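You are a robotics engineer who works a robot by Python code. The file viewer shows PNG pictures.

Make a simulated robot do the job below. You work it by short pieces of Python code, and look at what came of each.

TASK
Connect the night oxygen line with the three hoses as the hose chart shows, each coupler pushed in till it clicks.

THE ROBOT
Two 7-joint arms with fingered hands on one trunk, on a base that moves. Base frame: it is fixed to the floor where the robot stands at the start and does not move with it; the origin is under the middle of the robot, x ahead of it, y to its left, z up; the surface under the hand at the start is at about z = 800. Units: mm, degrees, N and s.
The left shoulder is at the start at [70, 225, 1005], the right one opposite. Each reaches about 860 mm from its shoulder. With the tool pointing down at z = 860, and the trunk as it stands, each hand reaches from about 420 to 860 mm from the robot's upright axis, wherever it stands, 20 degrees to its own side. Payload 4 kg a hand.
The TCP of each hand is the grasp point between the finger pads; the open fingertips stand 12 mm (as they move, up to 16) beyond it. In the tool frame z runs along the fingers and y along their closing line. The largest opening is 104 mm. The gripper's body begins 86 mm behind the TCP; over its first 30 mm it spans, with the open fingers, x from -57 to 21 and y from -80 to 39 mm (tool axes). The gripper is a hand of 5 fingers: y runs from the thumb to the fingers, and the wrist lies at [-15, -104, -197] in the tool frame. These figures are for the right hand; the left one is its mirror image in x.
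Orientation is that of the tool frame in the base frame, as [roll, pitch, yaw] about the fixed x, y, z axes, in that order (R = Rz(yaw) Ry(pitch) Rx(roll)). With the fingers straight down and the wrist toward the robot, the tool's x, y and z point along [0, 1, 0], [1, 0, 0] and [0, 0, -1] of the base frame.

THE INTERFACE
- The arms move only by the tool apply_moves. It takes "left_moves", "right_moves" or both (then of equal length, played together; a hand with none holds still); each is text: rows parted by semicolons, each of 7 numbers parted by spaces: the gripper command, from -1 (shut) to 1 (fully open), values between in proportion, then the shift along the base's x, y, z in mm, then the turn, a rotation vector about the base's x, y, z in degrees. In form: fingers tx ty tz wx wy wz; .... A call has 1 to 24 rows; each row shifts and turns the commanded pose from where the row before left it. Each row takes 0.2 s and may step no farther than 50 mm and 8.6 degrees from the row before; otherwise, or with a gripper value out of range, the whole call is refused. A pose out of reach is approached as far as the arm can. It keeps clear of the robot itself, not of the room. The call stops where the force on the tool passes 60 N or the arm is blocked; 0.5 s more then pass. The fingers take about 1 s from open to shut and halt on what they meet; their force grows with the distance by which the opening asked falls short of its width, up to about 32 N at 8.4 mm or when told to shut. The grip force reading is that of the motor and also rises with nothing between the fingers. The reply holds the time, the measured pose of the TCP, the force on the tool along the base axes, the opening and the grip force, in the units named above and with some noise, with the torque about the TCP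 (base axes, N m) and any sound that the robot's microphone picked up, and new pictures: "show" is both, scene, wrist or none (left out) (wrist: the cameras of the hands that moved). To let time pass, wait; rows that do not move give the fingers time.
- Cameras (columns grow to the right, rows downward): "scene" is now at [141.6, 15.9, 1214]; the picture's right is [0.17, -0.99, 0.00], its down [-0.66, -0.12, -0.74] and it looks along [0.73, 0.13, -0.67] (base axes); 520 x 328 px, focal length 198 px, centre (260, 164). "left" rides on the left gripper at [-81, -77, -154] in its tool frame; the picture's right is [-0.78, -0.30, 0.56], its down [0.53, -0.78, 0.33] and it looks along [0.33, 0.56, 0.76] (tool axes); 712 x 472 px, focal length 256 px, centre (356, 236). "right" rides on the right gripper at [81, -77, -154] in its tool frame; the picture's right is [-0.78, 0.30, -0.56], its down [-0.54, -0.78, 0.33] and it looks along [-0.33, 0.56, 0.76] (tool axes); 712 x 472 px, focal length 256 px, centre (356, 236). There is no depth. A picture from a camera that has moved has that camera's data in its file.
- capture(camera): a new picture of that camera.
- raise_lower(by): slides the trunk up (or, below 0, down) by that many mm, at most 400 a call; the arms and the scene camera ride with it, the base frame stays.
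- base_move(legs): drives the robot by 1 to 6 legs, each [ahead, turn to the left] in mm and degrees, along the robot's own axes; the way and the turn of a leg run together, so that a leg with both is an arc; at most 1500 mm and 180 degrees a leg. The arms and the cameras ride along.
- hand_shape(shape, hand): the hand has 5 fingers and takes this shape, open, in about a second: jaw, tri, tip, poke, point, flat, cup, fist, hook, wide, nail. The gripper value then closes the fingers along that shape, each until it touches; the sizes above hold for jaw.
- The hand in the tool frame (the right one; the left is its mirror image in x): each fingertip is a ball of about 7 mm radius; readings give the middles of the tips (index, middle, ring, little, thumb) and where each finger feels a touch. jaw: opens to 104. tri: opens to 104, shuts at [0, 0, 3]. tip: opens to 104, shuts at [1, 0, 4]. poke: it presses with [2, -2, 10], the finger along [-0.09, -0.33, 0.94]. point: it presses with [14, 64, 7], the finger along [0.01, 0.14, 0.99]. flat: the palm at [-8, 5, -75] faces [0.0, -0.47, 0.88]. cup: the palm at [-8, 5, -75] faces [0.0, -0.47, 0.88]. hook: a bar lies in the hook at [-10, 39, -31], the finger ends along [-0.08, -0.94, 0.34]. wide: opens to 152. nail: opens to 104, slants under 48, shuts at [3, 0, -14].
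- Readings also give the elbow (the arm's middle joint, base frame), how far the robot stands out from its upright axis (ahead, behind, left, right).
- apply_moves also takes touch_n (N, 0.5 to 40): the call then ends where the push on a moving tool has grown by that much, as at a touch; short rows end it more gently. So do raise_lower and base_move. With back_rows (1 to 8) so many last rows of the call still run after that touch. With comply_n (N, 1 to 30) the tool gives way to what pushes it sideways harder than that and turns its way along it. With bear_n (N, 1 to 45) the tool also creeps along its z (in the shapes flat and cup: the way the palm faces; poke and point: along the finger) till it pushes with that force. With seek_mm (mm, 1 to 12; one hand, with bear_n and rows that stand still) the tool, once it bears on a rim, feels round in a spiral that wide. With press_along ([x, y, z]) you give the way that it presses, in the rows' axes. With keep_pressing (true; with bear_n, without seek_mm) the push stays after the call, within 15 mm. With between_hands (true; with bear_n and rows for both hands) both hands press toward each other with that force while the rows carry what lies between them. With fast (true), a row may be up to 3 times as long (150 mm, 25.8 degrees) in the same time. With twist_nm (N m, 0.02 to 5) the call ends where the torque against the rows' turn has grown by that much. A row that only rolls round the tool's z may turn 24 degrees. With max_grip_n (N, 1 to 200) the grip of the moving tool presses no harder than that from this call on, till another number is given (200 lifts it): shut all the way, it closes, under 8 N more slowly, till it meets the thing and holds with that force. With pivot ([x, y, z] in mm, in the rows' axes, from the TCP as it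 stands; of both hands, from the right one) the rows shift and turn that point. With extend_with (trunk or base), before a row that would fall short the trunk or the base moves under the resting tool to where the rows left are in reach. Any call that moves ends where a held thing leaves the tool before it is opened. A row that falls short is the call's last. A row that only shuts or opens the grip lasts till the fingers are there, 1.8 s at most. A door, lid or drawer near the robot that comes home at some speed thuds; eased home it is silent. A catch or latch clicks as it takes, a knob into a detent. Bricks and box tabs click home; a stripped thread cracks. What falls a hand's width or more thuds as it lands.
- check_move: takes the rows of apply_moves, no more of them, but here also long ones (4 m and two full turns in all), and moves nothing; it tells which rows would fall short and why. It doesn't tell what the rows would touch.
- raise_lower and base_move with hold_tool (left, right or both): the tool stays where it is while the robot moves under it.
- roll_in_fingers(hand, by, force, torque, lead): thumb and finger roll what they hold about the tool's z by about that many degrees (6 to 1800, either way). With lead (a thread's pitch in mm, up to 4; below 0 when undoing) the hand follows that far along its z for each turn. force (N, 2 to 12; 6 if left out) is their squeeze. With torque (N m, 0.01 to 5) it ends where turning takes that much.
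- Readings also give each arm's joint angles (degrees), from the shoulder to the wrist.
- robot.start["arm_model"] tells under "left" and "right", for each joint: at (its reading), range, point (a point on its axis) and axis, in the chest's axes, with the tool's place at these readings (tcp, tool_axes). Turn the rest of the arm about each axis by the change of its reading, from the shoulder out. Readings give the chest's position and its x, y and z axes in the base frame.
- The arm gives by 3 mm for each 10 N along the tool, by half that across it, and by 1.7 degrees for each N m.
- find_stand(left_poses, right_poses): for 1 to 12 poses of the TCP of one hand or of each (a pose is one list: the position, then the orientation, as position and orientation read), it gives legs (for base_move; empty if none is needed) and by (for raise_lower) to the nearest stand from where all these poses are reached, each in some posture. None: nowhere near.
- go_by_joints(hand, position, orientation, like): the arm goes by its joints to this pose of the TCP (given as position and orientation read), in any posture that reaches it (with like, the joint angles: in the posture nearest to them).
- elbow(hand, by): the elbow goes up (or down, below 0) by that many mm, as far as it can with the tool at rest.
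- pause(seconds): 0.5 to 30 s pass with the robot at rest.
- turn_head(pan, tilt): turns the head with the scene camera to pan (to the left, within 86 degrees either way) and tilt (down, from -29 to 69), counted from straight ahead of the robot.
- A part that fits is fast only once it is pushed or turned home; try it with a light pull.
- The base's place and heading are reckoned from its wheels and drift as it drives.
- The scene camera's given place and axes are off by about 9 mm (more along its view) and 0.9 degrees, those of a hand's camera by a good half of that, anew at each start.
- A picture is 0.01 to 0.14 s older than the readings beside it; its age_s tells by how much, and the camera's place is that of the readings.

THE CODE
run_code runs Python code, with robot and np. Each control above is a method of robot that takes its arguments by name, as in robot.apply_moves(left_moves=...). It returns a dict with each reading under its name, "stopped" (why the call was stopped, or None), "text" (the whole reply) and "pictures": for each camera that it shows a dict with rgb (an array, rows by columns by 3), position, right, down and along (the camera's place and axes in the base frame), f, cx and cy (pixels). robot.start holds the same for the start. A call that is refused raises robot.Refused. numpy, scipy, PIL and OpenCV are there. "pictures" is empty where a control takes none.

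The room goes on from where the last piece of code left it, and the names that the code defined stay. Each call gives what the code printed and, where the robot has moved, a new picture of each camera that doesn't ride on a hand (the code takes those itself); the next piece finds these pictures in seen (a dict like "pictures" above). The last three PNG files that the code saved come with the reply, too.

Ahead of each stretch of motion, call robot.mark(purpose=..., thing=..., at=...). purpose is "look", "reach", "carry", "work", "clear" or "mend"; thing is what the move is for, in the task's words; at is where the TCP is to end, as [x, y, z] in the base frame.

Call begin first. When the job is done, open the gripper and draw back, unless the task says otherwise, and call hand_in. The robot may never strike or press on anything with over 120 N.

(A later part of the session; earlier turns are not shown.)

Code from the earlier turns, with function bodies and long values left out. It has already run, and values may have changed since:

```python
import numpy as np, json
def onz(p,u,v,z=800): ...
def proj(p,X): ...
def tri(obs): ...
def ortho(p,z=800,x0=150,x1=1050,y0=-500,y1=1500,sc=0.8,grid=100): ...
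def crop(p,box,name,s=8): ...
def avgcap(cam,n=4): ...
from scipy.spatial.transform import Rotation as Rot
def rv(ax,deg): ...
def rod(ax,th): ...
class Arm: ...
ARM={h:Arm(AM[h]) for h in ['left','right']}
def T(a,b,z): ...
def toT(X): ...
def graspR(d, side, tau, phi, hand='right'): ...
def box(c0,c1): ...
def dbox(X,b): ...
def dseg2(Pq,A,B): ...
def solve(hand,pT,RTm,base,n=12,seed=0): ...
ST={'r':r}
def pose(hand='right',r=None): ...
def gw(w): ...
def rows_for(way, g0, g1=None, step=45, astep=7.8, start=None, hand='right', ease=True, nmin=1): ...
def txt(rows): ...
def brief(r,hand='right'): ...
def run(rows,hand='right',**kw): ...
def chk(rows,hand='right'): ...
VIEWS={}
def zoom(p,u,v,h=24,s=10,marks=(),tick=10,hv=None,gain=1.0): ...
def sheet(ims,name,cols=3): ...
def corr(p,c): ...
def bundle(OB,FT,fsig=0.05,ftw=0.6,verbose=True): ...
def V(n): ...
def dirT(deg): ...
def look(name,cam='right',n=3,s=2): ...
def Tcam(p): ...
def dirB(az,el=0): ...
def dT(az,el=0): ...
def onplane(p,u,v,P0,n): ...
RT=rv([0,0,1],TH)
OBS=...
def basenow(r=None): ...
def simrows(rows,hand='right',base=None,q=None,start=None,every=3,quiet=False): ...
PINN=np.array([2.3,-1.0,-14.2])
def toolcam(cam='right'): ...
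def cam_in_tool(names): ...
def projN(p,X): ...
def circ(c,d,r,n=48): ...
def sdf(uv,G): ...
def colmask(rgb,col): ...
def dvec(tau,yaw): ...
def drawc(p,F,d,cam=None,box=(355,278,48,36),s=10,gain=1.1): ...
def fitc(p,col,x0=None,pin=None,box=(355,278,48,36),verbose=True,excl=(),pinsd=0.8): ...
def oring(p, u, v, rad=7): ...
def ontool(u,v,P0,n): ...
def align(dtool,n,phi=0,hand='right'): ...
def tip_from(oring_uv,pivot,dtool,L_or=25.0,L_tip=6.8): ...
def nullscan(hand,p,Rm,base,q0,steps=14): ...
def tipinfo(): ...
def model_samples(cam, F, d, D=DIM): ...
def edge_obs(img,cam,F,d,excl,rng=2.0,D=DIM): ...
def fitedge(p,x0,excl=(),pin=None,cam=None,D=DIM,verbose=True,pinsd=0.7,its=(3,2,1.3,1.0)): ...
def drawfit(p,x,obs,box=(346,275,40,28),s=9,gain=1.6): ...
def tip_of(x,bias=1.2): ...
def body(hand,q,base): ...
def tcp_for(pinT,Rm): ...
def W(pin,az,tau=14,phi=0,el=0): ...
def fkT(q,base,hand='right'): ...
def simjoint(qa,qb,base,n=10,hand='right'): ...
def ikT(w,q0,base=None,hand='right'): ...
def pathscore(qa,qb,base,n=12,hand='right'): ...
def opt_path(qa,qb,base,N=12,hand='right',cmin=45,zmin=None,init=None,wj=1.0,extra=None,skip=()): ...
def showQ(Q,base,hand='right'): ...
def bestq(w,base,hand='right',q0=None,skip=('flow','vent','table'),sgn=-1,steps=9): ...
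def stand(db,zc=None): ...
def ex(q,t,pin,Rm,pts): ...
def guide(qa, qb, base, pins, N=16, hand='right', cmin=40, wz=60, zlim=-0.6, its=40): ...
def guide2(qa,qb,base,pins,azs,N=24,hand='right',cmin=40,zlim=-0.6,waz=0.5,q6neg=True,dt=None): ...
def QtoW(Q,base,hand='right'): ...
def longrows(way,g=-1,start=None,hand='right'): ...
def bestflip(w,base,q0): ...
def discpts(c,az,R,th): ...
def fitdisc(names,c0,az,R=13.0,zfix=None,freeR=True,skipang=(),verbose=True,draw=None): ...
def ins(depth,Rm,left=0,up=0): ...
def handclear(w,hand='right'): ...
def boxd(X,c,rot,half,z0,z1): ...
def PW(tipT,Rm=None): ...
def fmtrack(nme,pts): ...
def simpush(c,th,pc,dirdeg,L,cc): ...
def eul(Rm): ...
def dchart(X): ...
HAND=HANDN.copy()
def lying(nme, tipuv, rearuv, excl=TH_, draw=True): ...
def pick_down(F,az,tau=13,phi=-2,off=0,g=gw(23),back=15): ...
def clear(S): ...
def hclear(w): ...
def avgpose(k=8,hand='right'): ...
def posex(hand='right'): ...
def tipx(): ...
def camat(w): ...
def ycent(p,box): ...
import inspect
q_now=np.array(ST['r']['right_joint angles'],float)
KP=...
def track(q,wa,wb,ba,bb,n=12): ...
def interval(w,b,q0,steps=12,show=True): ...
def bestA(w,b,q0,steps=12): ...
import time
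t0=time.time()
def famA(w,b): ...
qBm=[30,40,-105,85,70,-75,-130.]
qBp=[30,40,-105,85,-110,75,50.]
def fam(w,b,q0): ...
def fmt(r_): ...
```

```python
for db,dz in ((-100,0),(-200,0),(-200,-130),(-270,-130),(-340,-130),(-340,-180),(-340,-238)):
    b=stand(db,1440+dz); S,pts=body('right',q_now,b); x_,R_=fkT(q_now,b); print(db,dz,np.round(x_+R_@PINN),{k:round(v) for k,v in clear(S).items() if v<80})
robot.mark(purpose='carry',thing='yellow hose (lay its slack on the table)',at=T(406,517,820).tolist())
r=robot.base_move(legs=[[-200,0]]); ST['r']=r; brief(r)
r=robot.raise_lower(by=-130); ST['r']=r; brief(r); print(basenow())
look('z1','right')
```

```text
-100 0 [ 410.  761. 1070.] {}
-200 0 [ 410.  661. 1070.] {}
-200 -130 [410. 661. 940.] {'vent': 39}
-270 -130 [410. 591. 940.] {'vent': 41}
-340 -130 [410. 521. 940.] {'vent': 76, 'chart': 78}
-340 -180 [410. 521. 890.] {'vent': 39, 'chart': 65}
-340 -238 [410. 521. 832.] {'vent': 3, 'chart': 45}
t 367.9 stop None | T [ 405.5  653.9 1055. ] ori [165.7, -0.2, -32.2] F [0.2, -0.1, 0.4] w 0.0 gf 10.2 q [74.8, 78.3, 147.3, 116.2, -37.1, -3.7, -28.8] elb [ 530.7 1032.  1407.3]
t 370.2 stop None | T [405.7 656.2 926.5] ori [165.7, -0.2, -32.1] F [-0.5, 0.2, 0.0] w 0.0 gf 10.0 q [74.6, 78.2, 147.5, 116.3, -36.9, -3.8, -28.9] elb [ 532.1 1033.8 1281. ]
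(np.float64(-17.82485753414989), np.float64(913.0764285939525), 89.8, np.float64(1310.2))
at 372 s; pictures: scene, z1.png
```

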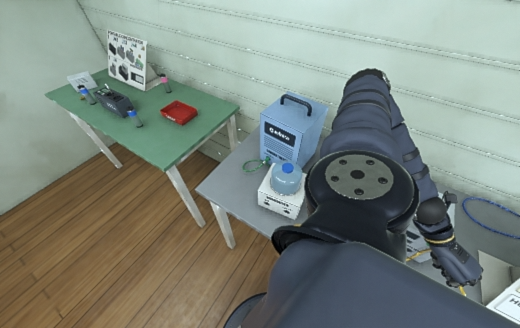

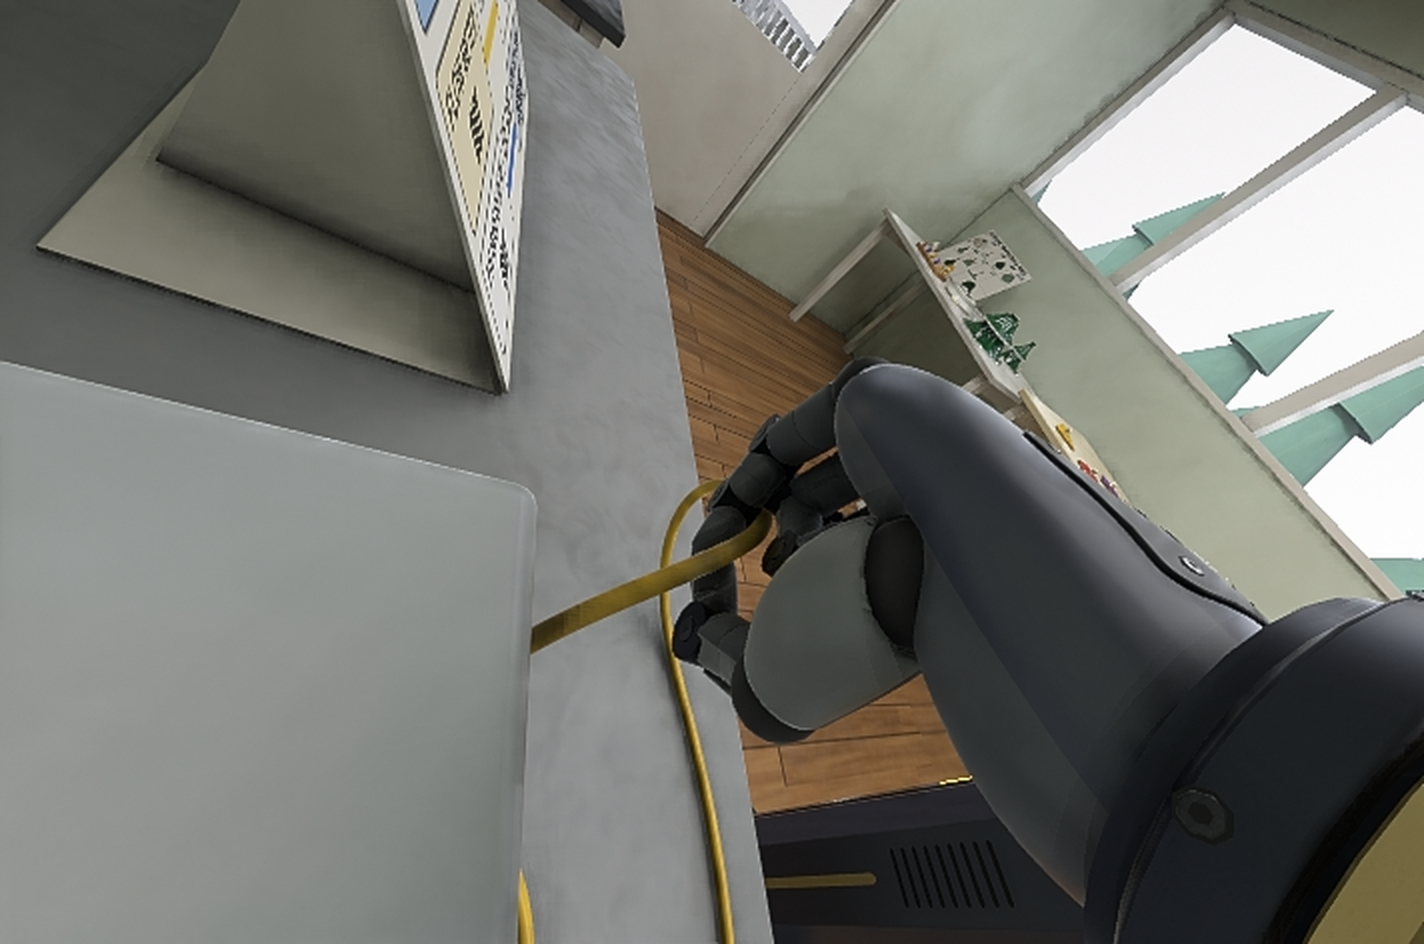

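```python
q_now=np.array(ST['r']['right_joint angles'],float)
for db in (-140,-160,-180,-200):
  for dz in (-70,-90,-105):
    b=stand(db,1310+dz); S,pts=body('right',q_now,b); x_,R_=fkT(q_now,b); i=np.argmin(dbox(S[:,:3],OBS['vent'])-S[:,3]); print(db,dz,np.round(x_+R_@PINN),{k:round(v) for k,v in clear(S).items() if v<80},i,np.round(S[i]))
p=Tcam(V('z1'))
for uv in ((533,490),(505,392),(38,245)):
    print(np.round(onz(p,uv[0]/2,uv[1]/2,952 if uv[0]==533 else 800)))
for uv in ((725,940),(700,780),(675,660),(665,600),(527,930),(520,875),(773,940),(640,80)): print(uv,np.round(onz(p,uv[0]/2,uv[1]/2,803)))
print(OBS['vent'])
```

```text
-140 -70 [407. 517. 870.] {'vent': 27, 'chart': 57} 23 [432. 624. 993.  38.]
-140 -90 [407. 517. 850.] {'vent': 17, 'chart': 50} 23 [432. 624. 973.  38.]
-140 -105 [407. 517. 835.] {'vent': 6, 'chart': 45} 19 [446. 658. 987.  39.]
-160 -70 [407. 497. 870.] {'vent': 38, 'chart': 43} 23 [432. 604. 993.  38.]
-160 -90 [407. 497. 850.] {'vent': 20, 'chart': 37} 19 [ 446.  638. 1002.   39.]
-160 -105 [407. 497. 835.] {'vent': 8, 'chart': 30} 19 [446. 638. 987.  39.]
-180 -70 [407. 477. 870.] {'vent': 43, 'chart': 24} 19 [ 446.  618. 1022.   39.]
-180 -90 [407. 477. 850.] {'vent': 27, 'chart': 21} 19 [ 446.  618. 1002.   39.]
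-180 -105 [407. 477. 835.] {'vent': 16, 'chart': 20} 19 [446. 618. 987.  39.]
-200 -70 [407. 457. 870.] {'vent': 53, 'chart': 7} 19 [ 446.  598. 1022.   39.]
-200 -90 [407. 457. 850.] {'vent': 37, 'chart': 2} 18 [ 455.  622. 1021.   40.]
-200 -105 [407. 457. 835.] {'vent': 24, 'chart': 0} 18 [ 455.  622. 1006.   40.]
[475. 656. 952.]
[436. 482. 800.]
[630. 486. 800.]
(725, 940) [318. 778. 803.]
(700, 780) [321. 713. 803.]
(675, 660) [328. 650. 803.]
(665, 600) [330. 614. 803.]
(527, 930) [413. 753. 803.]
(520, 875) [416. 736. 803.]
(773, 940) [289. 784. 803.]
(640, 80) [ 260. -304.  803.]
(array([475., 650., 800.]), array([667., 883., 952.]))
at 372 s; pictures: none, as the robot has not moved
```

```python
r=robot.base_move(legs=[[-165,0]]); ST['r']=r; brief(r); look('z2','right')
r=robot.raise_lower(by=-90); ST['r']=r; brief(r); print(basenow())
look('z3','right')
```

```text
t 376.3 stop None | T [404.8 491.8 925.4] ori [165.7, -0.2, -32.1] F [-0.3, 1.3, 0.0] w 0.0 gf 10.3 q [74.4, 78.2, 147.8, 116.2, -36.7, -3.7, -29.1] elb [ 531.1  869.7 1277.6]
t 381.0 stop None | T [405.1 490.8 837.1] ori [165.9, -0.1, -32.2] F [-0.3, -0.4, 0.0] w 0.0 gf 10.4 q [74.5, 78.1, 147.6, 116.3, -38.3, -3.8, -27.6] elb [ 531.7  868.8 1189. ]
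(np.float64(-17.789895217189546), np.float64(748.1773116234957), 90.2, np.float64(1219.6))
at 383 s; pictures: scene, z2.png, z3.png
```

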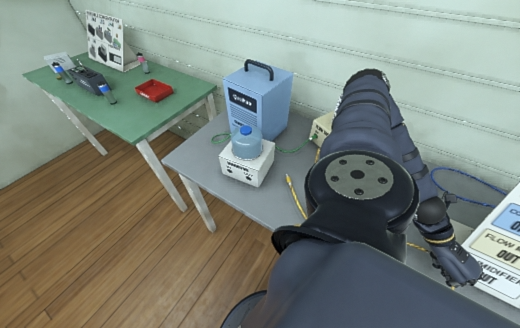

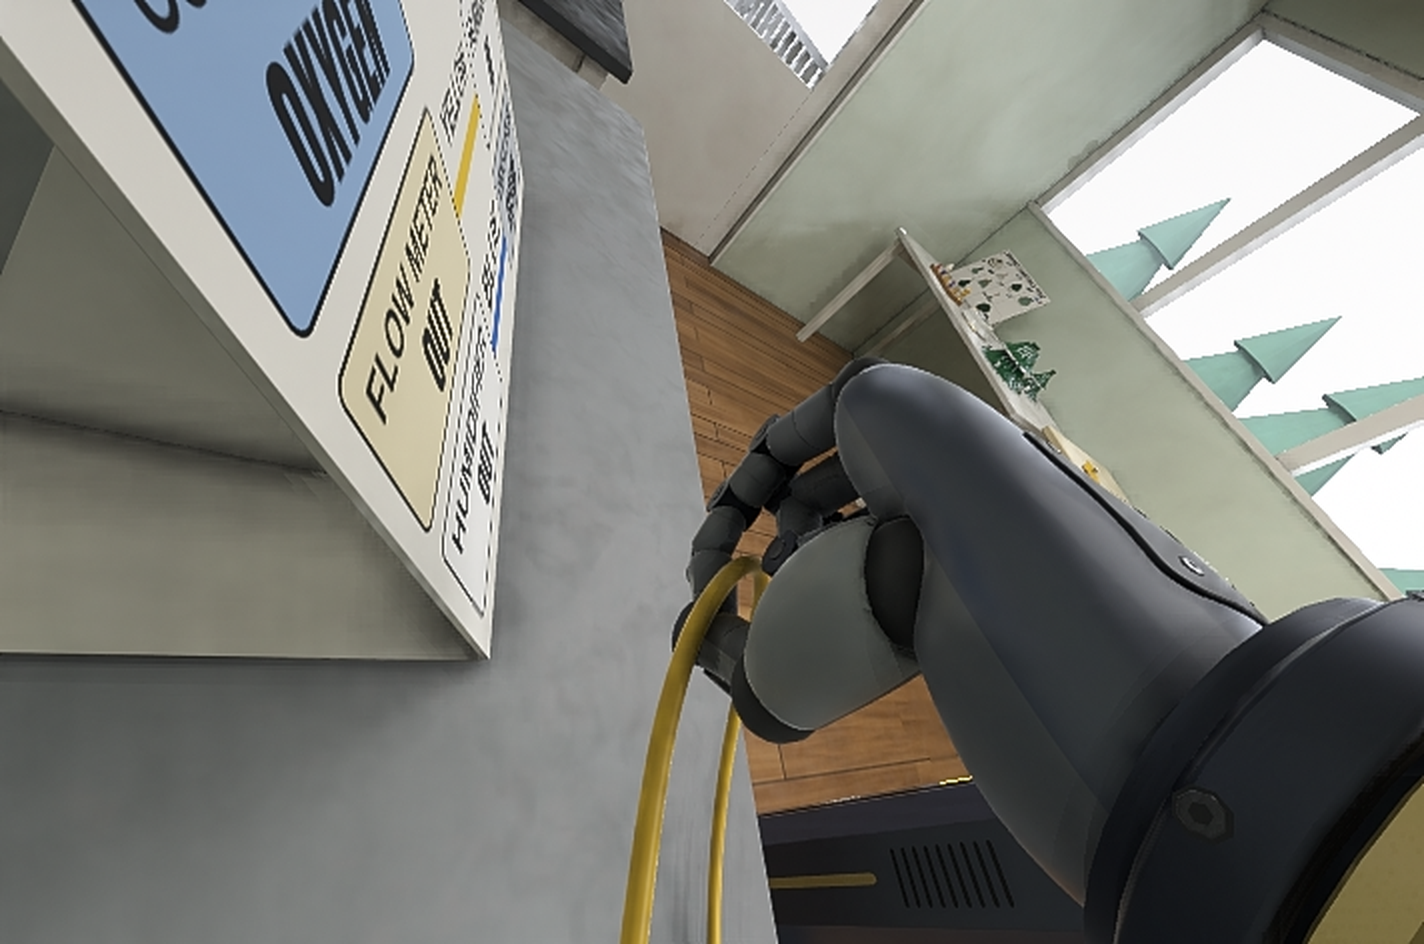

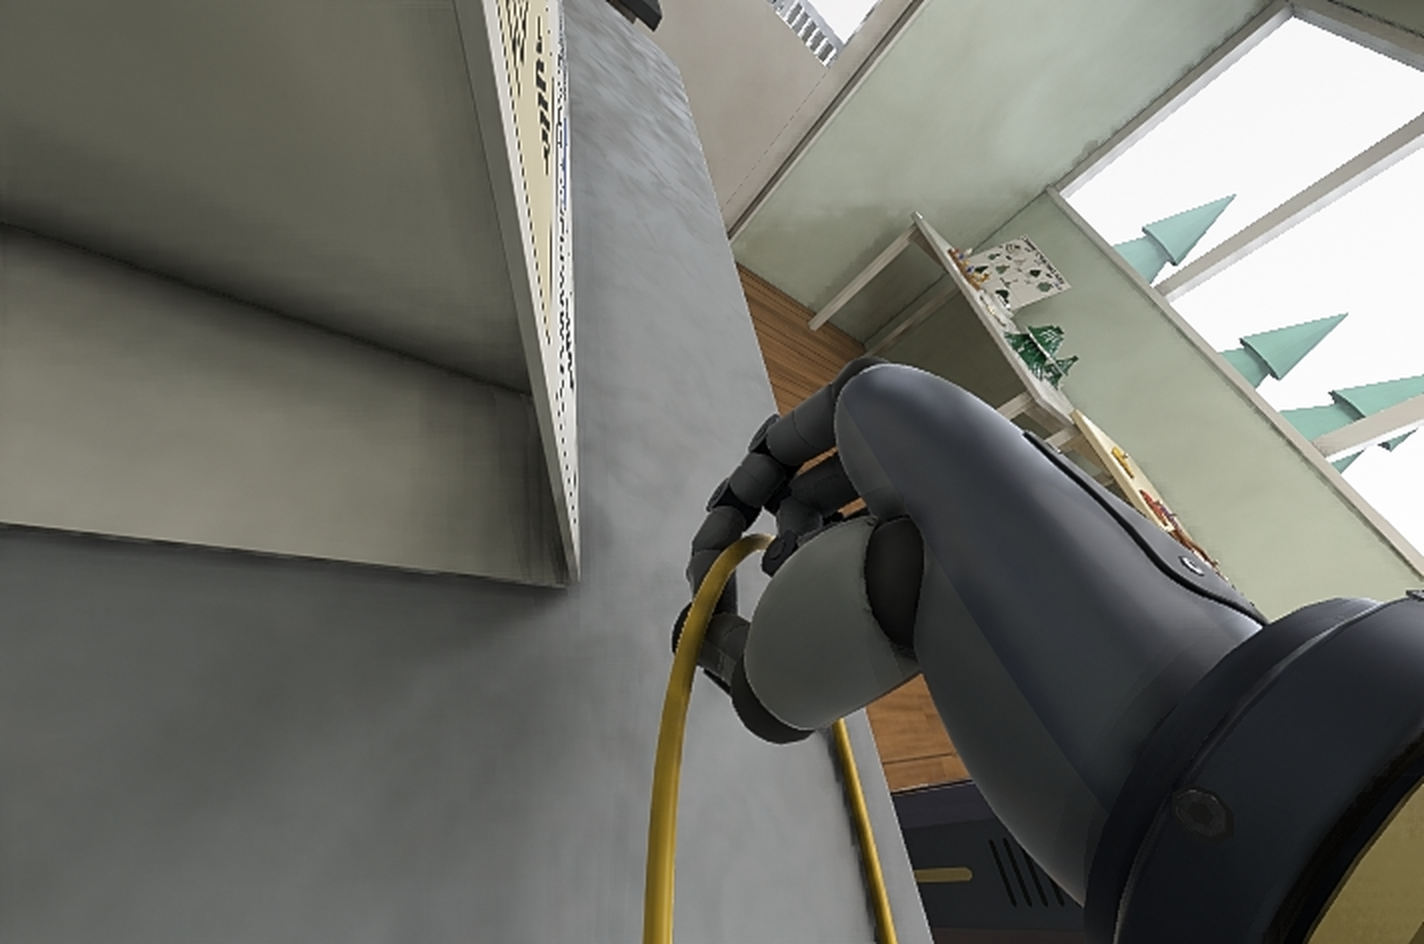

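```python
p=Tcam(V('z3'))
for uv in ((888,940),(865,830),(840,725),(935,940),(865,712)): print(uv,np.round(onz(p,uv[0]/2,uv[1]/2,803)))
look('z3s','scene'); ps=Tcam(V('z3s'))
zoom(VIEWS['z3s'],295,195,40,10).save('fit.png')
print(ST['r']['right_fingertips'],ST['r'].get('right_touch'))
```

```text
(888, 940) [312. 612. 803.]
(865, 830) [308. 579. 803.]
(840, 725) [306. 540. 803.]
(935, 940) [283. 618. 803.]
(865, 712) [285. 535. 803.]
[[4.4, 2.5, -14.4], [-8.2, -1.7, -59.4], [-25.9, -3.9, -66.3], [-37.2, -6.5, -71.2], [1.7, -5.9, -15.8]] None
at 386 s; pictures: z3s.png, fit.png
```

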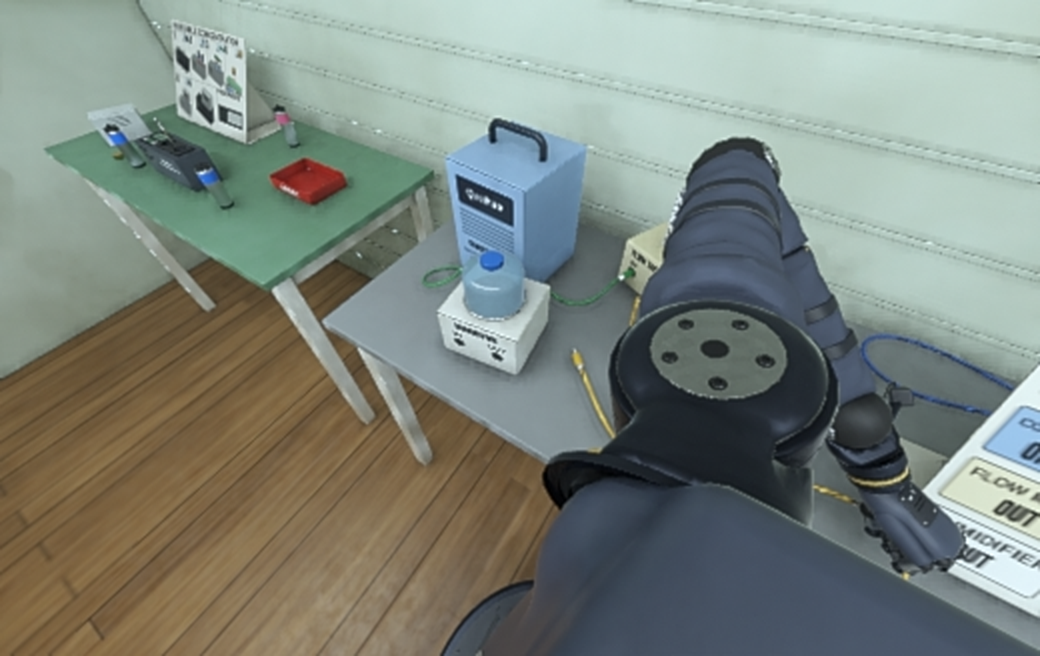

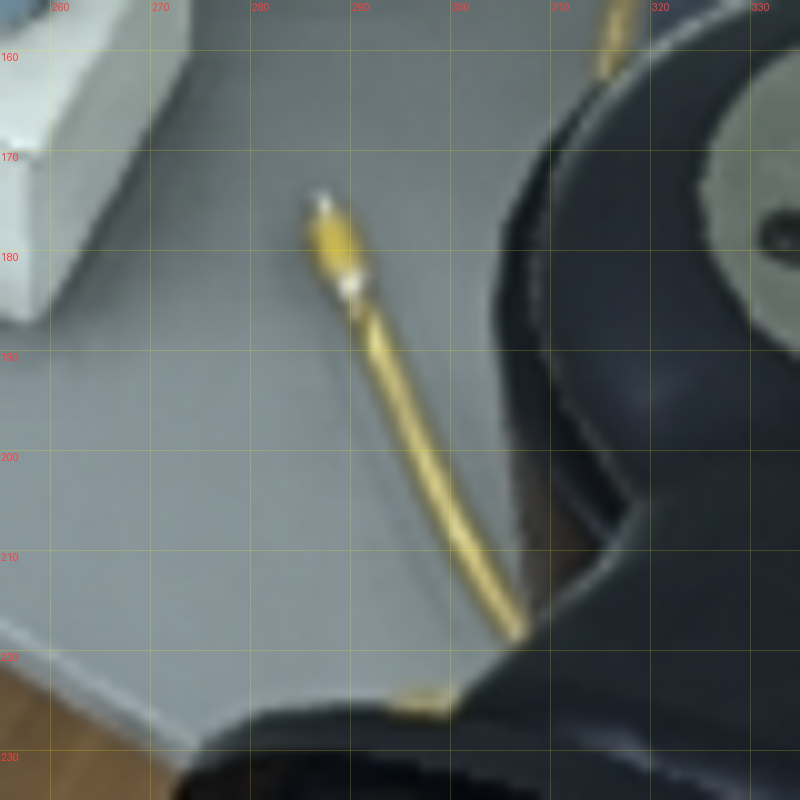

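```python
for uv in ((287.3,174.2),(290,183.3),(292.5,189),(300.5,208),(306.5,218.5),(258,187)): print(uv,np.round(onz(ps,*uv,806)))
robot.mark(purpose='clear',thing='yellow hose',at=T(405,491,1060).tolist())
r=run([np.r_[gw(w),0,0,0,0,0,0] for w in (10,20,30,42,54,60)],max_grip_n=13)
look('z4','right')
```

```text
(287.3, 174.2) [ 502. 1000.  806.]
(290, 183.3) [469. 972. 806.]
(292.5, 189) [452. 953. 806.]
(300.5, 208) [397. 896. 806.]
(306.5, 218.5) [373. 863. 806.]
(258, 187) [ 392. 1064.  806.]
t 390.1 stop None | T [404.4 491.1 837.6] ori [165.7, -0.3, -32.2] F [-0.4, 0.1, 0.3] w 59.6 gf 0.0 q [74.4, 78.2, 147.8, 116.1, -38.2, -3.7, -27.6] elb [ 529.7  869.4 1190.8]
   >> right joints allow a turn about the tool's z of: [0.0, 0.0]
at 392 s; pictures: scene, z4.png
```

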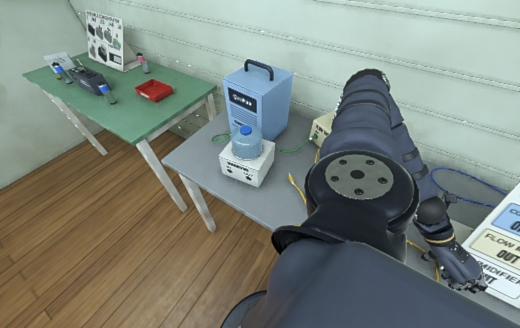

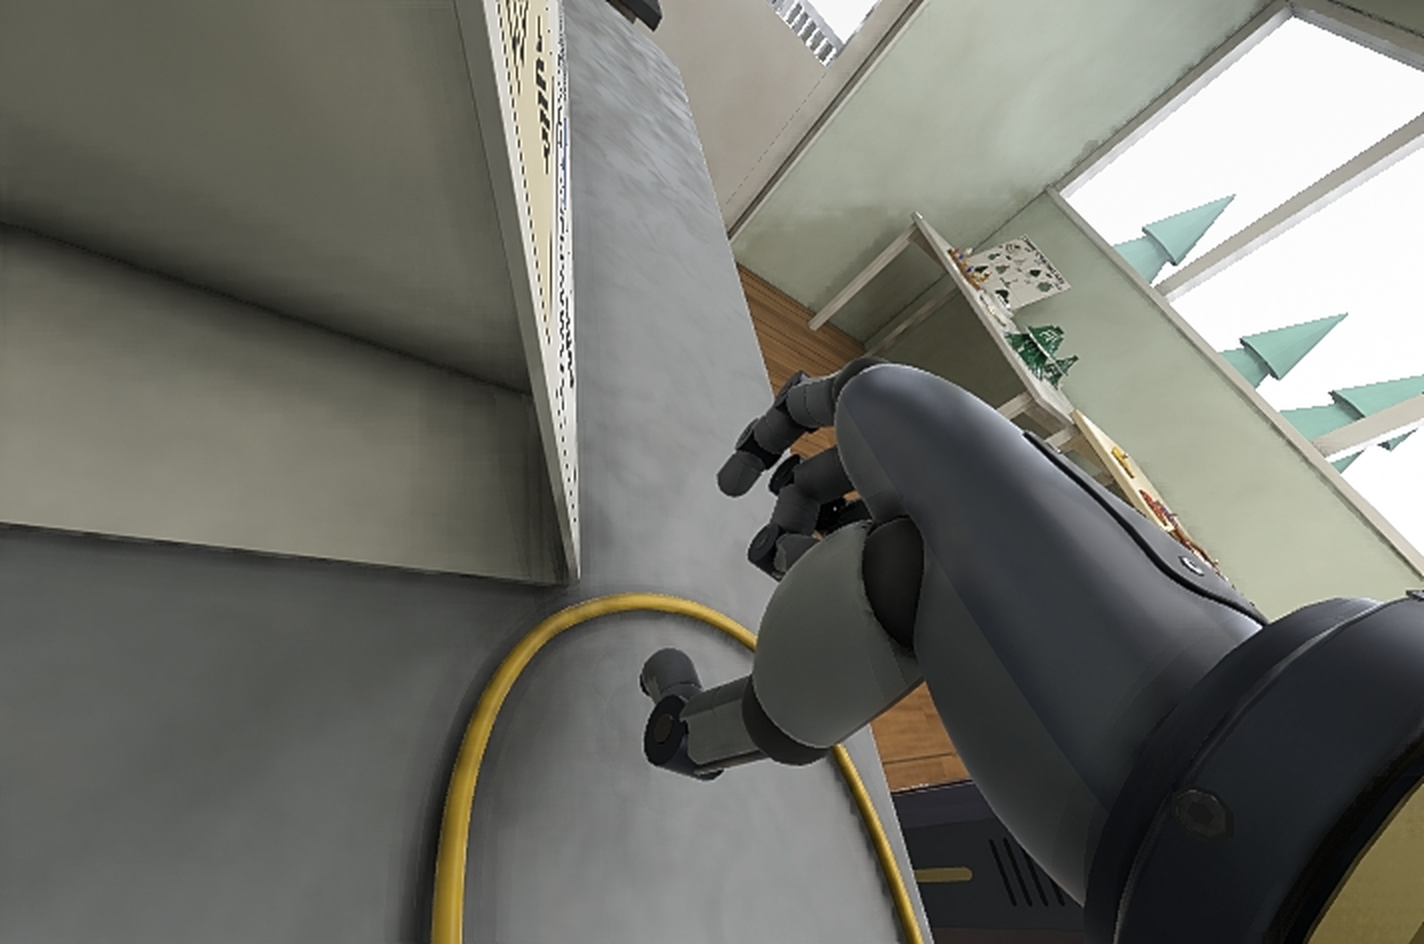

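```python
q_now=np.array(ST['r']['right_joint angles'],float); bH=stand(0,1440)
wv=W((462,965,925),40,13,-2); print(hclear(wv),hclear(W((470,973,808),40,13,-2)))
iv=interval(wv,bH,ikT(wv,[14,55,-106,93,26,-73,-138.],bH)[0])
from scipy.optimize import minimize
rng_=ARM['right'].rng
def leg(qa,qb,n=14):
    X=[];cl=1e9;ea=1e9;hb=1e9
    for t in np.linspace(0,1,n+1):
        q=qa+(qb-qa)*t; S,pts=body('right',q,bH); x,_=fkT(q,bH); X.append(x); cl=min(cl,min(clear(S).values()),(S[:,2]-S[:,3]).min()-800); ea=min(ea,pts[3][0]); hb=min(hb,(S[12:,0]-S[12:,3]).min())
    X=np.array(X); d=X[-1]-X[0]; L=np.linalg.norm(d); u=d/max(L,1e-6); s=np.clip((X-X[0])@u,0,L); dev=np.linalg.norm(X-X[0]-s[:,None]*u,axis=1).max()
    return np.linalg.norm(np.diff(X,axis=0),axis=1).sum(),dev,min(X[0,2],X[-1,2])-X[:,2].min(),cl,ea,hb,X
def cost(qv,qB):
    c=0
    for qa,qb in ((q_now,qv),(qv,qB)):
        L,dev,sink,cl,ea,hb,X=leg(qa,qb,8); c+=L+5*max(0,dev-150)+10*max(0,sink-30)+20*max(0,45-cl)+10*max(0,175-ea)+10*max(0,170-hb)
    return c+20*np.maximum(0,10-np.minimum(qv-rng_[:,0],rng_[:,1]-qv)).sum()
t0=time.time(); RES=[]
for o in iv[::4]:
    s_=minimize(cost,[0,10,100,90,-30,-60,60.],args=(o[1],),method='Powell',options=dict(maxfev=500,xtol=1,ftol=0.01)); RES.append((s_.fun,s_.x,o[1]))
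    print(round(s_.fun),np.round(s_.x),np.round(o[1]),[np.round(leg(a_,b_)[:6]) for a_,b_ in ((q_now,s_.x),(s_.x,o[1]))],round(time.time()-t0))
```

```text
{'vent': 36} {'vent': 35, 'bottle': 18, 'hum': 34}
     m 5 [  69.   62. -142.  106.   55.  -71. -147.] [ 492.  969. 1367.] bottle 143
     m 19 [  57.   67. -124.  106.   50.  -77. -152.] [ 504.  934. 1352.] bottle 143
     m 15 [  43.   70. -107.  106.   47.  -82. -157.] [ 509.  906. 1339.] bottle 143
     m 11 [  28.   70.  -89.  106.   44.  -86. -160.] [ 511.  882. 1326.] bottle 143
     m 7 [  14.   69.  -71.  106.   40.  -89. -164.] [ 509.  858. 1311.] bottle 143
     m 2 [  -0.   67.  -53.  106.   35.  -93. -169.] [ 503.  831. 1294.] bottle 143
3088 [ -54.   22.   90.  113.  -32. -106.  160.] [  69.   62. -142.  106.   55.  -71. -147.] [array([834., 151.,   0., 127., 353., 352.]), array([1280.,  276.,    4.,   23.,  353.,  167.])] 16
2372 [ -56.   20.  104.  123.  -12. -105.  130.] [  43.   70. -107.  106.   47.  -82. -157.] [array([770., 153.,   0., 128., 342., 352.]), array([1091.,  220.,    0.,   32.,  342.,  234.])] 32
1902 [ -57.   21.  127.  106.   33. -105.   90.] [  14.   69.  -71.  106.   40.  -89. -164.] [array([730., 133.,   0., 119., 343., 352.]), array([879., 152.,   0.,  20., 343., 299.])] 49
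at 392 s; pictures: none, as the robot has not moved
```

```python
A_=ARM['right']; print([k for k in vars(A_)]); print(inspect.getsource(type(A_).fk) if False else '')
am=robot.start['arm_model']['right']; AT=np.array(am['at']); PT=np.array(am['point']); AX=np.array(am['axis']); AX/=np.linalg.norm(AX,axis=1)[:,None]; TCP0=np.array(am['tcp']); 
x0_,R0_,_,_=A_.fk(AT)
def fkv(Q,base):
    Q=np.atleast_2d(Q); N=len(Q); Rm=np.tile(np.eye(3),(N,1,1)); t=np.zeros((N,3)); pts=np.zeros((N,7,3))
    for j in range(7):
        pts[:,j]=Rm@PT[j]+t
        th=np.radians(Q[:,j]-AT[j]); k=AX[j]; K=np.array([[0,-k[2],k[1]],[k[2],0,-k[0]],[-k[1],k[0],0]])
        Rj=np.eye(3)+np.sin(th)[:,None,None]*K+(1-np.cos(th))[:,None,None]*(K@K)
        t=t+np.einsum('nij,nj->ni',Rm,PT[j]-Rj@PT[j]); Rm=Rm@Rj
    x=Rm@x0_+t; Rt=Rm@R0_; Rb=rv([0,0,1],base[2]); o=np.array([base[0],base[1],base[3]])
    return x@Rb.T+o,Rb@Rt,pts@Rb.T+o
print(fkv(q_now,bH)[0],fkT(q_now,bH)[0])
def bodyv(Q,base):
    x,Rt,pts=fkv(Q,base); t1=np.linspace(0.3,1,4)[None,:,None]; t2=np.linspace(0,1,7)[None,:,None]
    P=np.concatenate([pts[:,1:2]+(pts[:,3:4]-pts[:,1:2])*t1,pts[:,3:4]+(pts[:,5:6]-pts[:,3:4])*t2,x[:,None]+np.einsum('nij,kj->nki',Rt,HAND[:,:3]),x[:,None]],1)
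    rad=np.r_[[50]*4,46-7*t2.ravel(),HAND[:,3],20]
    return x,pts,P,rad
def pathcost(Qs,base,n=10,verbose=False):
    c=0; tt=np.linspace(0,1,n+1)[:,None]
    Q=np.concatenate([qa+(qb-qa)*tt for qa,qb in zip(Qs[:-1],Qs[1:])]); x,pts,P,rad=bodyv(Q,base)
    S=np.c_[P.reshape(-1,3),np.tile(rad,len(Q))]; cl=clear(S); cmin=min(min(cl.values()),(S[:,2]-S[:,3]).min()-800)
    ea=pts[:,3,0].min(); hb=(P[:,8:,0]-rad[8:]).min(); info=[]
    for k in range(len(Qs)-1):
        X=x[k*(n+1):(k+1)*(n+1)]; d=X[-1]-X[0]; L=np.linalg.norm(d); u=d/max(L,1e-6); s=np.clip((X-X[0])@u,0,L); dev=np.linalg.norm(X-X[0]-s[:,None]*u,axis=1).max(); sink=min(X[0,2],X[-1,2])-X[:,2].min()
        Lp=np.linalg.norm(np.diff(X,axis=0),axis=1).sum(); c+=Lp+5*max(0,dev-150)+10*max(0,sink-30)+0.3*np.abs(Qs[k+1]-Qs[k]).max(); info.append((round(Lp),round(dev),round(sink),np.round(X[-1])))
    c+=20*max(0,45-cmin)+10*max(0,185-ea)+10*max(0,190-hb)
    for qv in Qs[1:-1]: c+=20*np.maximum(0,10-np.minimum(qv-rng_[:,0],rng_[:,1]-qv)).sum()
    if verbose: print(info,'clear',round(cmin),min(cl,key=cl.get),'elb a',round(ea),'hand a',round(hb))
    return c
RES={}
for db in (0,180):
    bb=stand(db,1440); wv=W((462,965,960),40,13,-2); iv=interval(wv,bb,ikT(wv,[14,55,-106,93,26,-73,-138.],bb)[0],show=False); iv=[o for o in iv if o[0]>=12]
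    for o in (iv[-1],iv[len(iv)//2]):
        t0=time.time()
        f=lambda v:pathcost([q_now,v[:7],v[7:],o[1]],bb,6)
        s_=minimize(f,[10,10,130,110,-50,-70,50,-30,25,10,110,-10,-80,60.],method='BFGS',options=dict(maxiter=120,eps=0.05))
        print(db,round(s_.fun),np.round(s_.x),np.round(o[1]),round(time.time()-t0)); pathcost([q_now,s_.x[:7],s_.x[7:],o[1]],bb,12,True); RES[(db,round(o[1][2]))]=(s_.x,o[1])
```

```text
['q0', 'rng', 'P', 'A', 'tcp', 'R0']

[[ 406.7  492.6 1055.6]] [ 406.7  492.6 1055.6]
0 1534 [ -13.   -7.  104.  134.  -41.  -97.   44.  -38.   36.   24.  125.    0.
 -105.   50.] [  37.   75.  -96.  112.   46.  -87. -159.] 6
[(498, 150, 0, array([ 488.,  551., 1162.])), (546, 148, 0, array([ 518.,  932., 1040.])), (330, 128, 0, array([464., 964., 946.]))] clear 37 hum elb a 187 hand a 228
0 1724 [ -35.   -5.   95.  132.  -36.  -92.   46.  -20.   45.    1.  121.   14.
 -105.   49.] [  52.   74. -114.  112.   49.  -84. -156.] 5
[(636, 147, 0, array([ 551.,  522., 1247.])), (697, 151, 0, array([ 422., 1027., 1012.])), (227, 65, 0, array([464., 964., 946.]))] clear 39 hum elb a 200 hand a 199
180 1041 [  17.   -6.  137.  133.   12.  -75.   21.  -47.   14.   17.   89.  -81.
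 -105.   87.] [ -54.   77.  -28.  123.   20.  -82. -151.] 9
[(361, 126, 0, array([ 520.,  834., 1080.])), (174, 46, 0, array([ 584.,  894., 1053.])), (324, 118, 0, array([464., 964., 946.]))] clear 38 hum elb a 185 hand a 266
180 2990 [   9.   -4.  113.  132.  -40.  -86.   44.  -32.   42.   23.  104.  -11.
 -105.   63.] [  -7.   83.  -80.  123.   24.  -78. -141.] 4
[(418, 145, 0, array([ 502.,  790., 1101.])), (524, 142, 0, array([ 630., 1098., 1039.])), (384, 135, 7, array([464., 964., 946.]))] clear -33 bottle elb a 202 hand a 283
at 392 s; pictures: none, as the robot has not moved
```

```python
def fullcost(v,bb,nv,n=6,verbose=False):
    Qs=[q_now]+[v[7*i:7*i+7] for i in range(nv+1)]
    c=pathcost(Qs,bb,n,verbose); x,Rt,pts=fkv(Qs[-1],bb); wt=W((462,965,900),40,13,-2)
    d=x[0]-toT(wt[0]); ang=np.degrees(Rot.from_matrix(Rt[0]@(RT.T@wt[1]).T).magnitude())
    c+=1.5*np.linalg.norm(d[:2])+1.0*abs(d[2])+4*ang+20*max(0,985-x[0,2])
    for qv in Qs[1:]: c+=15*np.maximum(0,14-np.minimum(qv-rng_[:,0],rng_[:,1]-qv)).sum()
    if verbose: print('   end',np.round(x[0]),'ang',round(ang))
    return c
R2={}
for db in (130,200,270):
    bb=stand(db,1440); t0=time.time()
    for nv,v0 in ((2,np.r_[RES[(180,-28)][0],[-45,65,-35,120,20,-80,-150]]),(1,np.r_[[-30,5,120,125,10,-85,50],[-45,65,-35,120,20,-80,-150]])):
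        s_=minimize(fullcost,v0,args=(bb,nv),method='BFGS',options=dict(maxiter=150,eps=0.05))
        print(db,nv,round(s_.fun),np.round(s_.x).reshape(-1,7).astype(int).tolist(),round(time.time()-t0)); fullcost(s_.x,bb,nv,12,True); R2[(db,nv)]=s_.x
```

```text
130 2 1130 [[18, -5, 132, 129, 11, -74, 20], [-50, 6, 15, 99, -85, -95, 86], [-44, 74, -28, 129, 23, -98, -145]] 9
[(429, 150, 0, array([ 545.,  822., 1059.])), (177, 83, 0, array([ 539.,  869., 1032.])), (248, 77, 2, array([459., 966., 985.]))] clear 45 vent elb a 189 hand a 258
   end [459. 966. 985.] ang 12
130 1 1470 [[-41, -7, 127, 130, 38, -100, 80], [-52, 68, -22, 129, 8, -101, -151]] 19
[(634, 154, 0, array([ 546.,  683., 1247.])), (584, 151, 0, array([464., 964., 985.]))] clear 61 vent elb a 185 hand a 270
   end [464. 964. 985.] ang 15
200 2 1740 [[16, -5, 134, 130, 11, -75, 21], [-57, 11, 13, 84, -79, -102, 87], [-56, 80, -30, 123, 19, -96, -149]] 7
[(406, 142, 0, array([ 539.,  872., 1066.])), (214, 90, 6, array([ 553.,  811., 1028.])), (276, 65, 5, array([527., 961., 997.]))] clear 29 vent elb a 192 hand a 282
   end [527. 961. 997.] ang 19
200 1 1730 [[-41, -6, 133, 129, 51, -100, 74], [-49, 85, -11, 131, 44, -101, -147]] 14
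[(619, 151, 0, array([ 539.,  773., 1265.])), (624, 151, 0, array([ 479., 1078., 1039.]))] clear 30 cap elb a 186 hand a 281
   end [ 479. 1078. 1039.] ang 14
270 2 1354 [[10, -3, 133, 128, 0, -64, 19], [-56, 13, 28, 93, -76, -101, 77], [-63, 66, -23, 123, 19, -101, -145]] 13
[(342, 100, 0, array([ 547.,  848., 1101.])), (176, 44, 0, array([ 615.,  910., 1108.])), (294, 96, 3, array([469., 955., 985.]))] clear 32 conc elb a 204 hand a 283
   end [469. 955. 985.] ang 21
270 1 2416 [[-45, 8, 132, 129, 11, -90, 53], [-55, 99, -22, 128, 20, -115, -143]] 18
[(514, 82, 0, array([ 597.,  754., 1397.])), (777, 154, 5, array([ 589., 1176., 1128.]))] clear 40 conc elb a 269 hand a 320
   end [ 589. 1176. 1128.] ang 45
at 392 s; pictures: none, as the robot has not moved
```

```python
bb=stand(130,1440)
def fullcost2(v,verbose=False):
    c=fullcost(v,bb,2,8,verbose); Qs=[q_now]+[v[7*i:7*i+7] for i in range(3)]
    tt=np.linspace(0,1,9)[:,None]; Q=np.concatenate([qa+(qb-qa)*tt for qa,qb in zip(Qs[:-1],Qs[1:])]); x,pts,P,rad=bodyv(Q,bb)
    S=np.c_[P.reshape(-1,3),np.tile(rad,len(Q))]; cm=min(clear(S).values())
    return c+15*max(0,65-cm)+15*max(0,1015-x[:,2].min())+10*max(0,195-pts[:,3,0].min())
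s_=minimize(fullcost2,R2[(130,2)],method='Powell',options=dict(maxfev=6000,xtol=0.3,ftol=1e-3)); s_=minimize(fullcost2,s_.x,method='BFGS',options=dict(maxiter=100,eps=0.05)); fullcost2(s_.x,True)
QV=np.round(s_.x).reshape(3,7); print(QV)
for qa,qb in zip([q_now,QV[0],QV[1]],QV):
    print('leg'); 
    for t in np.linspace(0,1,7):
        q=qa+(qb-qa)*t; x,Rt,pts=fkv(q,bb); S,_=body('right',q,bb); print('  ',np.round(x[0]),'z-axis',np.round(Rt[0][:,2],2),'elb',np.round(pts[0,3]),{k:round(v) for k,v in clear(S).items() if v<90})
```

```text
[(324, 91, 0, array([ 560.,  812., 1071.])), (108, 41, 0, array([ 575.,  860., 1065.])), (251, 76, 1, array([ 488.,  957., 1016.]))] clear 65 vent elb a 197 hand a 286
   end [ 488.  957. 1016.] ang 17
[[  27.   -4.  133.  130.   19.  -72. -157.]
 [ -51.   11.   18.   96.  -85. -101.  101.]
 [ -45.   80.  -30.  130.   24. -103. -142.]]
leg
   [ 406.  623. 1056.] z-axis [-0.1 -0.2 -1. ] elb [ 532. 1000. 1408.] {}
   [ 463.  630. 1081.] z-axis [-0.1 -0.3 -0.9] elb [ 509. 1064. 1372.] {}
   [ 512.  648. 1101.] z-axis [-0.1 -0.5 -0.9] elb [ 469. 1111. 1323.] {}
   [ 550.  676. 1113.] z-axis [-0.1 -0.6 -0.8] elb [ 415. 1137. 1266.] {}
   [ 575.  714. 1113.] z-axis [ 0.1 -0.8 -0.6] elb [ 349. 1141. 1212.] {}
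   [ 581.  760. 1099.] z-axis [ 0.4 -0.8 -0.4] elb [ 275. 1122. 1167.] {}
   [ 560.  810. 1072.] z-axis [ 0.7 -0.6 -0.3] elb [ 198. 1087. 1140.] {}
leg
   [ 560.  810. 1072.] z-axis [ 0.7 -0.6 -0.3] elb [ 198. 1087. 1140.] {}
   [ 598.  825. 1067.] z-axis [ 0.5 -0.7 -0.6] elb [ 216. 1021. 1118.] {}
   [ 611.  837. 1069.] z-axis [ 0.2 -0.8 -0.6] elb [ 232.  953. 1110.] {}
   [ 613.  842. 1072.] z-axis [-0.  -0.8 -0.5] elb [ 246.  886. 1118.] {}
   [ 613.  843. 1073.] z-axis [ 0.  -0.9 -0.4] elb [ 258.  821. 1140.] {}
   [ 608.  846. 1073.] z-axis [ 0.4 -0.9 -0.3] elb [ 268.  762. 1174.] {}
   [ 575.  859. 1067.] z-axis [ 0.8 -0.5 -0.2] elb [ 276.  710. 1222.] {'vent': 65}
leg
   [ 575.  859. 1067.] z-axis [ 0.8 -0.5 -0.2] elb [ 276.  710. 1222.] {'vent': 65}
   [ 580.  898. 1046.] z-axis [ 0.7 -0.7 -0.1] elb [ 337.  729. 1230.] {'vent': 69, 'hum': 65}
   [ 572.  939. 1039.] z-axis [ 0.7 -0.7  0.1] elb [ 392.  756. 1246.] {}
   [ 560.  978. 1040.] z-axis [ 0.9 -0.3  0.2] elb [ 441.  790. 1270.] {'bottle': 81}
   [ 543. 1007. 1034.] z-axis [1.  0.2 0.1] elb [ 481.  829. 1301.] {'bottle': 77, 'hum': 84}
   [ 517. 1006. 1018.] z-axis [ 0.8  0.4 -0.4] elb [ 511.  871. 1338.] {'vent': 89}
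   [ 489.  955. 1017.] z-axis [ 0.5  0.1 -0.9] elb [ 530.  915. 1380.] {'vent': 84}
at 392 s; pictures: none, as the robot has not moved
```

```python
def fullcost3(v,verbose=False):
    Qs=[q_now]+[v[7*i:7*i+7] for i in range(3)]
    tt=np.linspace(0,1,9)[:,None]; Q=np.concatenate([qa+(qb-qa)*tt for qa,qb in zip(Qs[:-1],Qs[1:])]); x,Rt,pts=fkv(Q,bb)
    ang=np.degrees(np.arccos(np.clip((np.einsum('nij,nij->n',Rt[1:],Rt[:-1])-1)/2,-1,1))).sum()
    jp=np.abs(np.diff(np.array(Qs),axis=0)).sum()
    if verbose: print('turn',round(ang),'joint path',round(jp))
    return fullcost2(v,verbose)+1.0*ang+0.5*jp
best=None
for v0 in (R2[(130,2)],np.r_[[18,-5,132,125,-20,-60,-10],[-50,8,15,99,-60,-90,-40],[-44,74,-28,125,23,-95,-145]],np.r_[[10,0,130,120,-40,-75,40],[-40,15,20,100,-40,-90,100],[-44,74,-28,125,23,-95,-145]]):
    t0=time.time(); s_=minimize(fullcost3,np.array(v0,float),method='BFGS',options=dict(maxiter=150,eps=0.05)); print(round(s_.fun),np.round(s_.x).reshape(3,7).astype(int).tolist(),round(time.time()-t0)); fullcost3(s_.x,True)
    if best is None or s_.fun<best.fun: best=s_
QV=np.round(best.x).reshape(3,7)
for qa,qb in zip([q_now,QV[0],QV[1]],QV):
    print('leg'); 
    for t in np.linspace(0,1,7):
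        q=qa+(qb-qa)*t; x,Rt,pts=fkv(q,bb); S,_=body('right',q,bb); print('  ',np.round(x[0]),'z-axis',np.round(Rt[0][:,2],2),'elb',np.round(pts[0,3]),{k:round(v) for k,v in clear(S).items() if v<90})
```

```text
2181 [[17, -1, 133, 129, -18, -64, 4], [-51, -4, 24, 125, -63, -101, 65], [-52, 78, -10, 130, 45, -101, -123]] 13
turn 396 joint path 1020
[(290, 93, 0, array([ 500.,  698., 1074.])), (364, 144, 0, array([ 482.,  845., 1066.])), (195, 36, 8, array([ 466.,  959., 1026.]))] clear 68 vent elb a 195 hand a 232
   end [ 466.  959. 1026.] ang 38
2198 [[23, 20, 131, 125, -27, -72, -18], [-35, 9, 28, 101, -66, -98, -43], [-51, 76, -10, 123, 27, -101, -141]] 14
turn 392 joint path 846
[(269, 71, 0, array([ 554.,  702., 1115.])), (369, 137, 0, array([ 566.,  889., 1087.])), (294, 97, 0, array([ 533., 1008., 1015.]))] clear 74 bottle elb a 266 hand a 315
   end [ 533. 1008. 1015.] ang 29
2206 [[24, -5, 122, 130, -38, -63, -5], [-44, -2, 22, 130, -66, -99, 55], [-52, 64, -8, 130, 25, -104, -103]] 26
turn 363 joint path 908
[(338, 124, 0, array([ 494.,  752., 1067.])), (373, 142, 0, array([ 482.,  919., 1082.])), (128, 30, 0, array([ 470.,  973., 1015.]))] clear 67 bottle elb a 195 hand a 226
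   end [ 470.  973. 1015.] ang 66
leg
   [ 406.  623. 1056.] z-axis [-0.1 -0.2 -1. ] elb [ 532. 1000. 1408.] {}
   [ 468.  613. 1096.] z-axis [ 0.1 -0.3 -0.9] elb [ 510. 1060. 1370.] {}
   [ 517.  624. 1124.] z-axis [ 0.2 -0.4 -0.9] elb [ 473. 1101. 1316.] {}
   [ 550.  647. 1135.] z-axis [ 0.3 -0.4 -0.9] elb [ 422. 1118. 1254.] {}
   [ 561.  673. 1128.] z-axis [ 0.3 -0.3 -0.9] elb [ 360. 1110. 1195.] {}
   [ 545.  693. 1105.] z-axis [ 0.3 -0.3 -0.9] elb [ 290. 1079. 1148.] {}
   [ 502.  699. 1075.] z-axis [ 0.1 -0.2 -1. ] elb [ 215. 1032. 1120.] {}
leg
   [ 502.  699. 1075.] z-axis [ 0.1 -0.2 -1. ] elb [ 215. 1032. 1120.] {}
   [ 568.  730. 1120.] z-axis [ 0.2 -0.3 -0.9] elb [ 216.  973. 1110.] {}
   [ 604.  776. 1143.] z-axis [ 0.2 -0.4 -0.9] elb [ 215.  914. 1111.] {}
   [ 609.  820. 1142.] z-axis [ 0.2 -0.5 -0.8] elb [ 212.  856. 1123.] {}
   [ 587.  851. 1120.] z-axis [ 0.3 -0.6 -0.7] elb [ 207.  801. 1144.] {}
   [ 542.  859. 1089.] z-axis [ 0.3 -0.7 -0.7] elb [ 201.  749. 1176.] {}
   [ 478.  842. 1062.] z-axis [ 0.4 -0.7 -0.6] elb [ 193.  704. 1218.] {}
leg
   [ 478.  842. 1062.] z-axis [ 0.4 -0.7 -0.6] elb [ 193.  704. 1218.] {}
   [ 487.  890. 1037.] z-axis [ 0.4 -0.8 -0.4] elb [ 269.  708. 1222.] {}
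   [ 490.  931. 1028.] z-axis [ 0.6 -0.8 -0.2] elb [ 342.  726. 1237.] {}
   [ 491.  963. 1025.] z-axis [ 0.8 -0.5 -0.2] elb [ 408.  757. 1261.] {'bottle': 79}
   [ 487.  985. 1021.] z-axis [ 1.  -0.1 -0.3] elb [ 463.  798. 1295.] {'bottle': 85}
   [ 478.  986. 1018.] z-axis [ 0.8  0.1 -0.6] elb [ 504.  849. 1335.] {}
   [ 468.  959. 1027.] z-axis [ 0.5  0.  -0.8] elb [ 529.  905. 1380.] {}
at 392 s; pictures: none, as the robot has not moved
```

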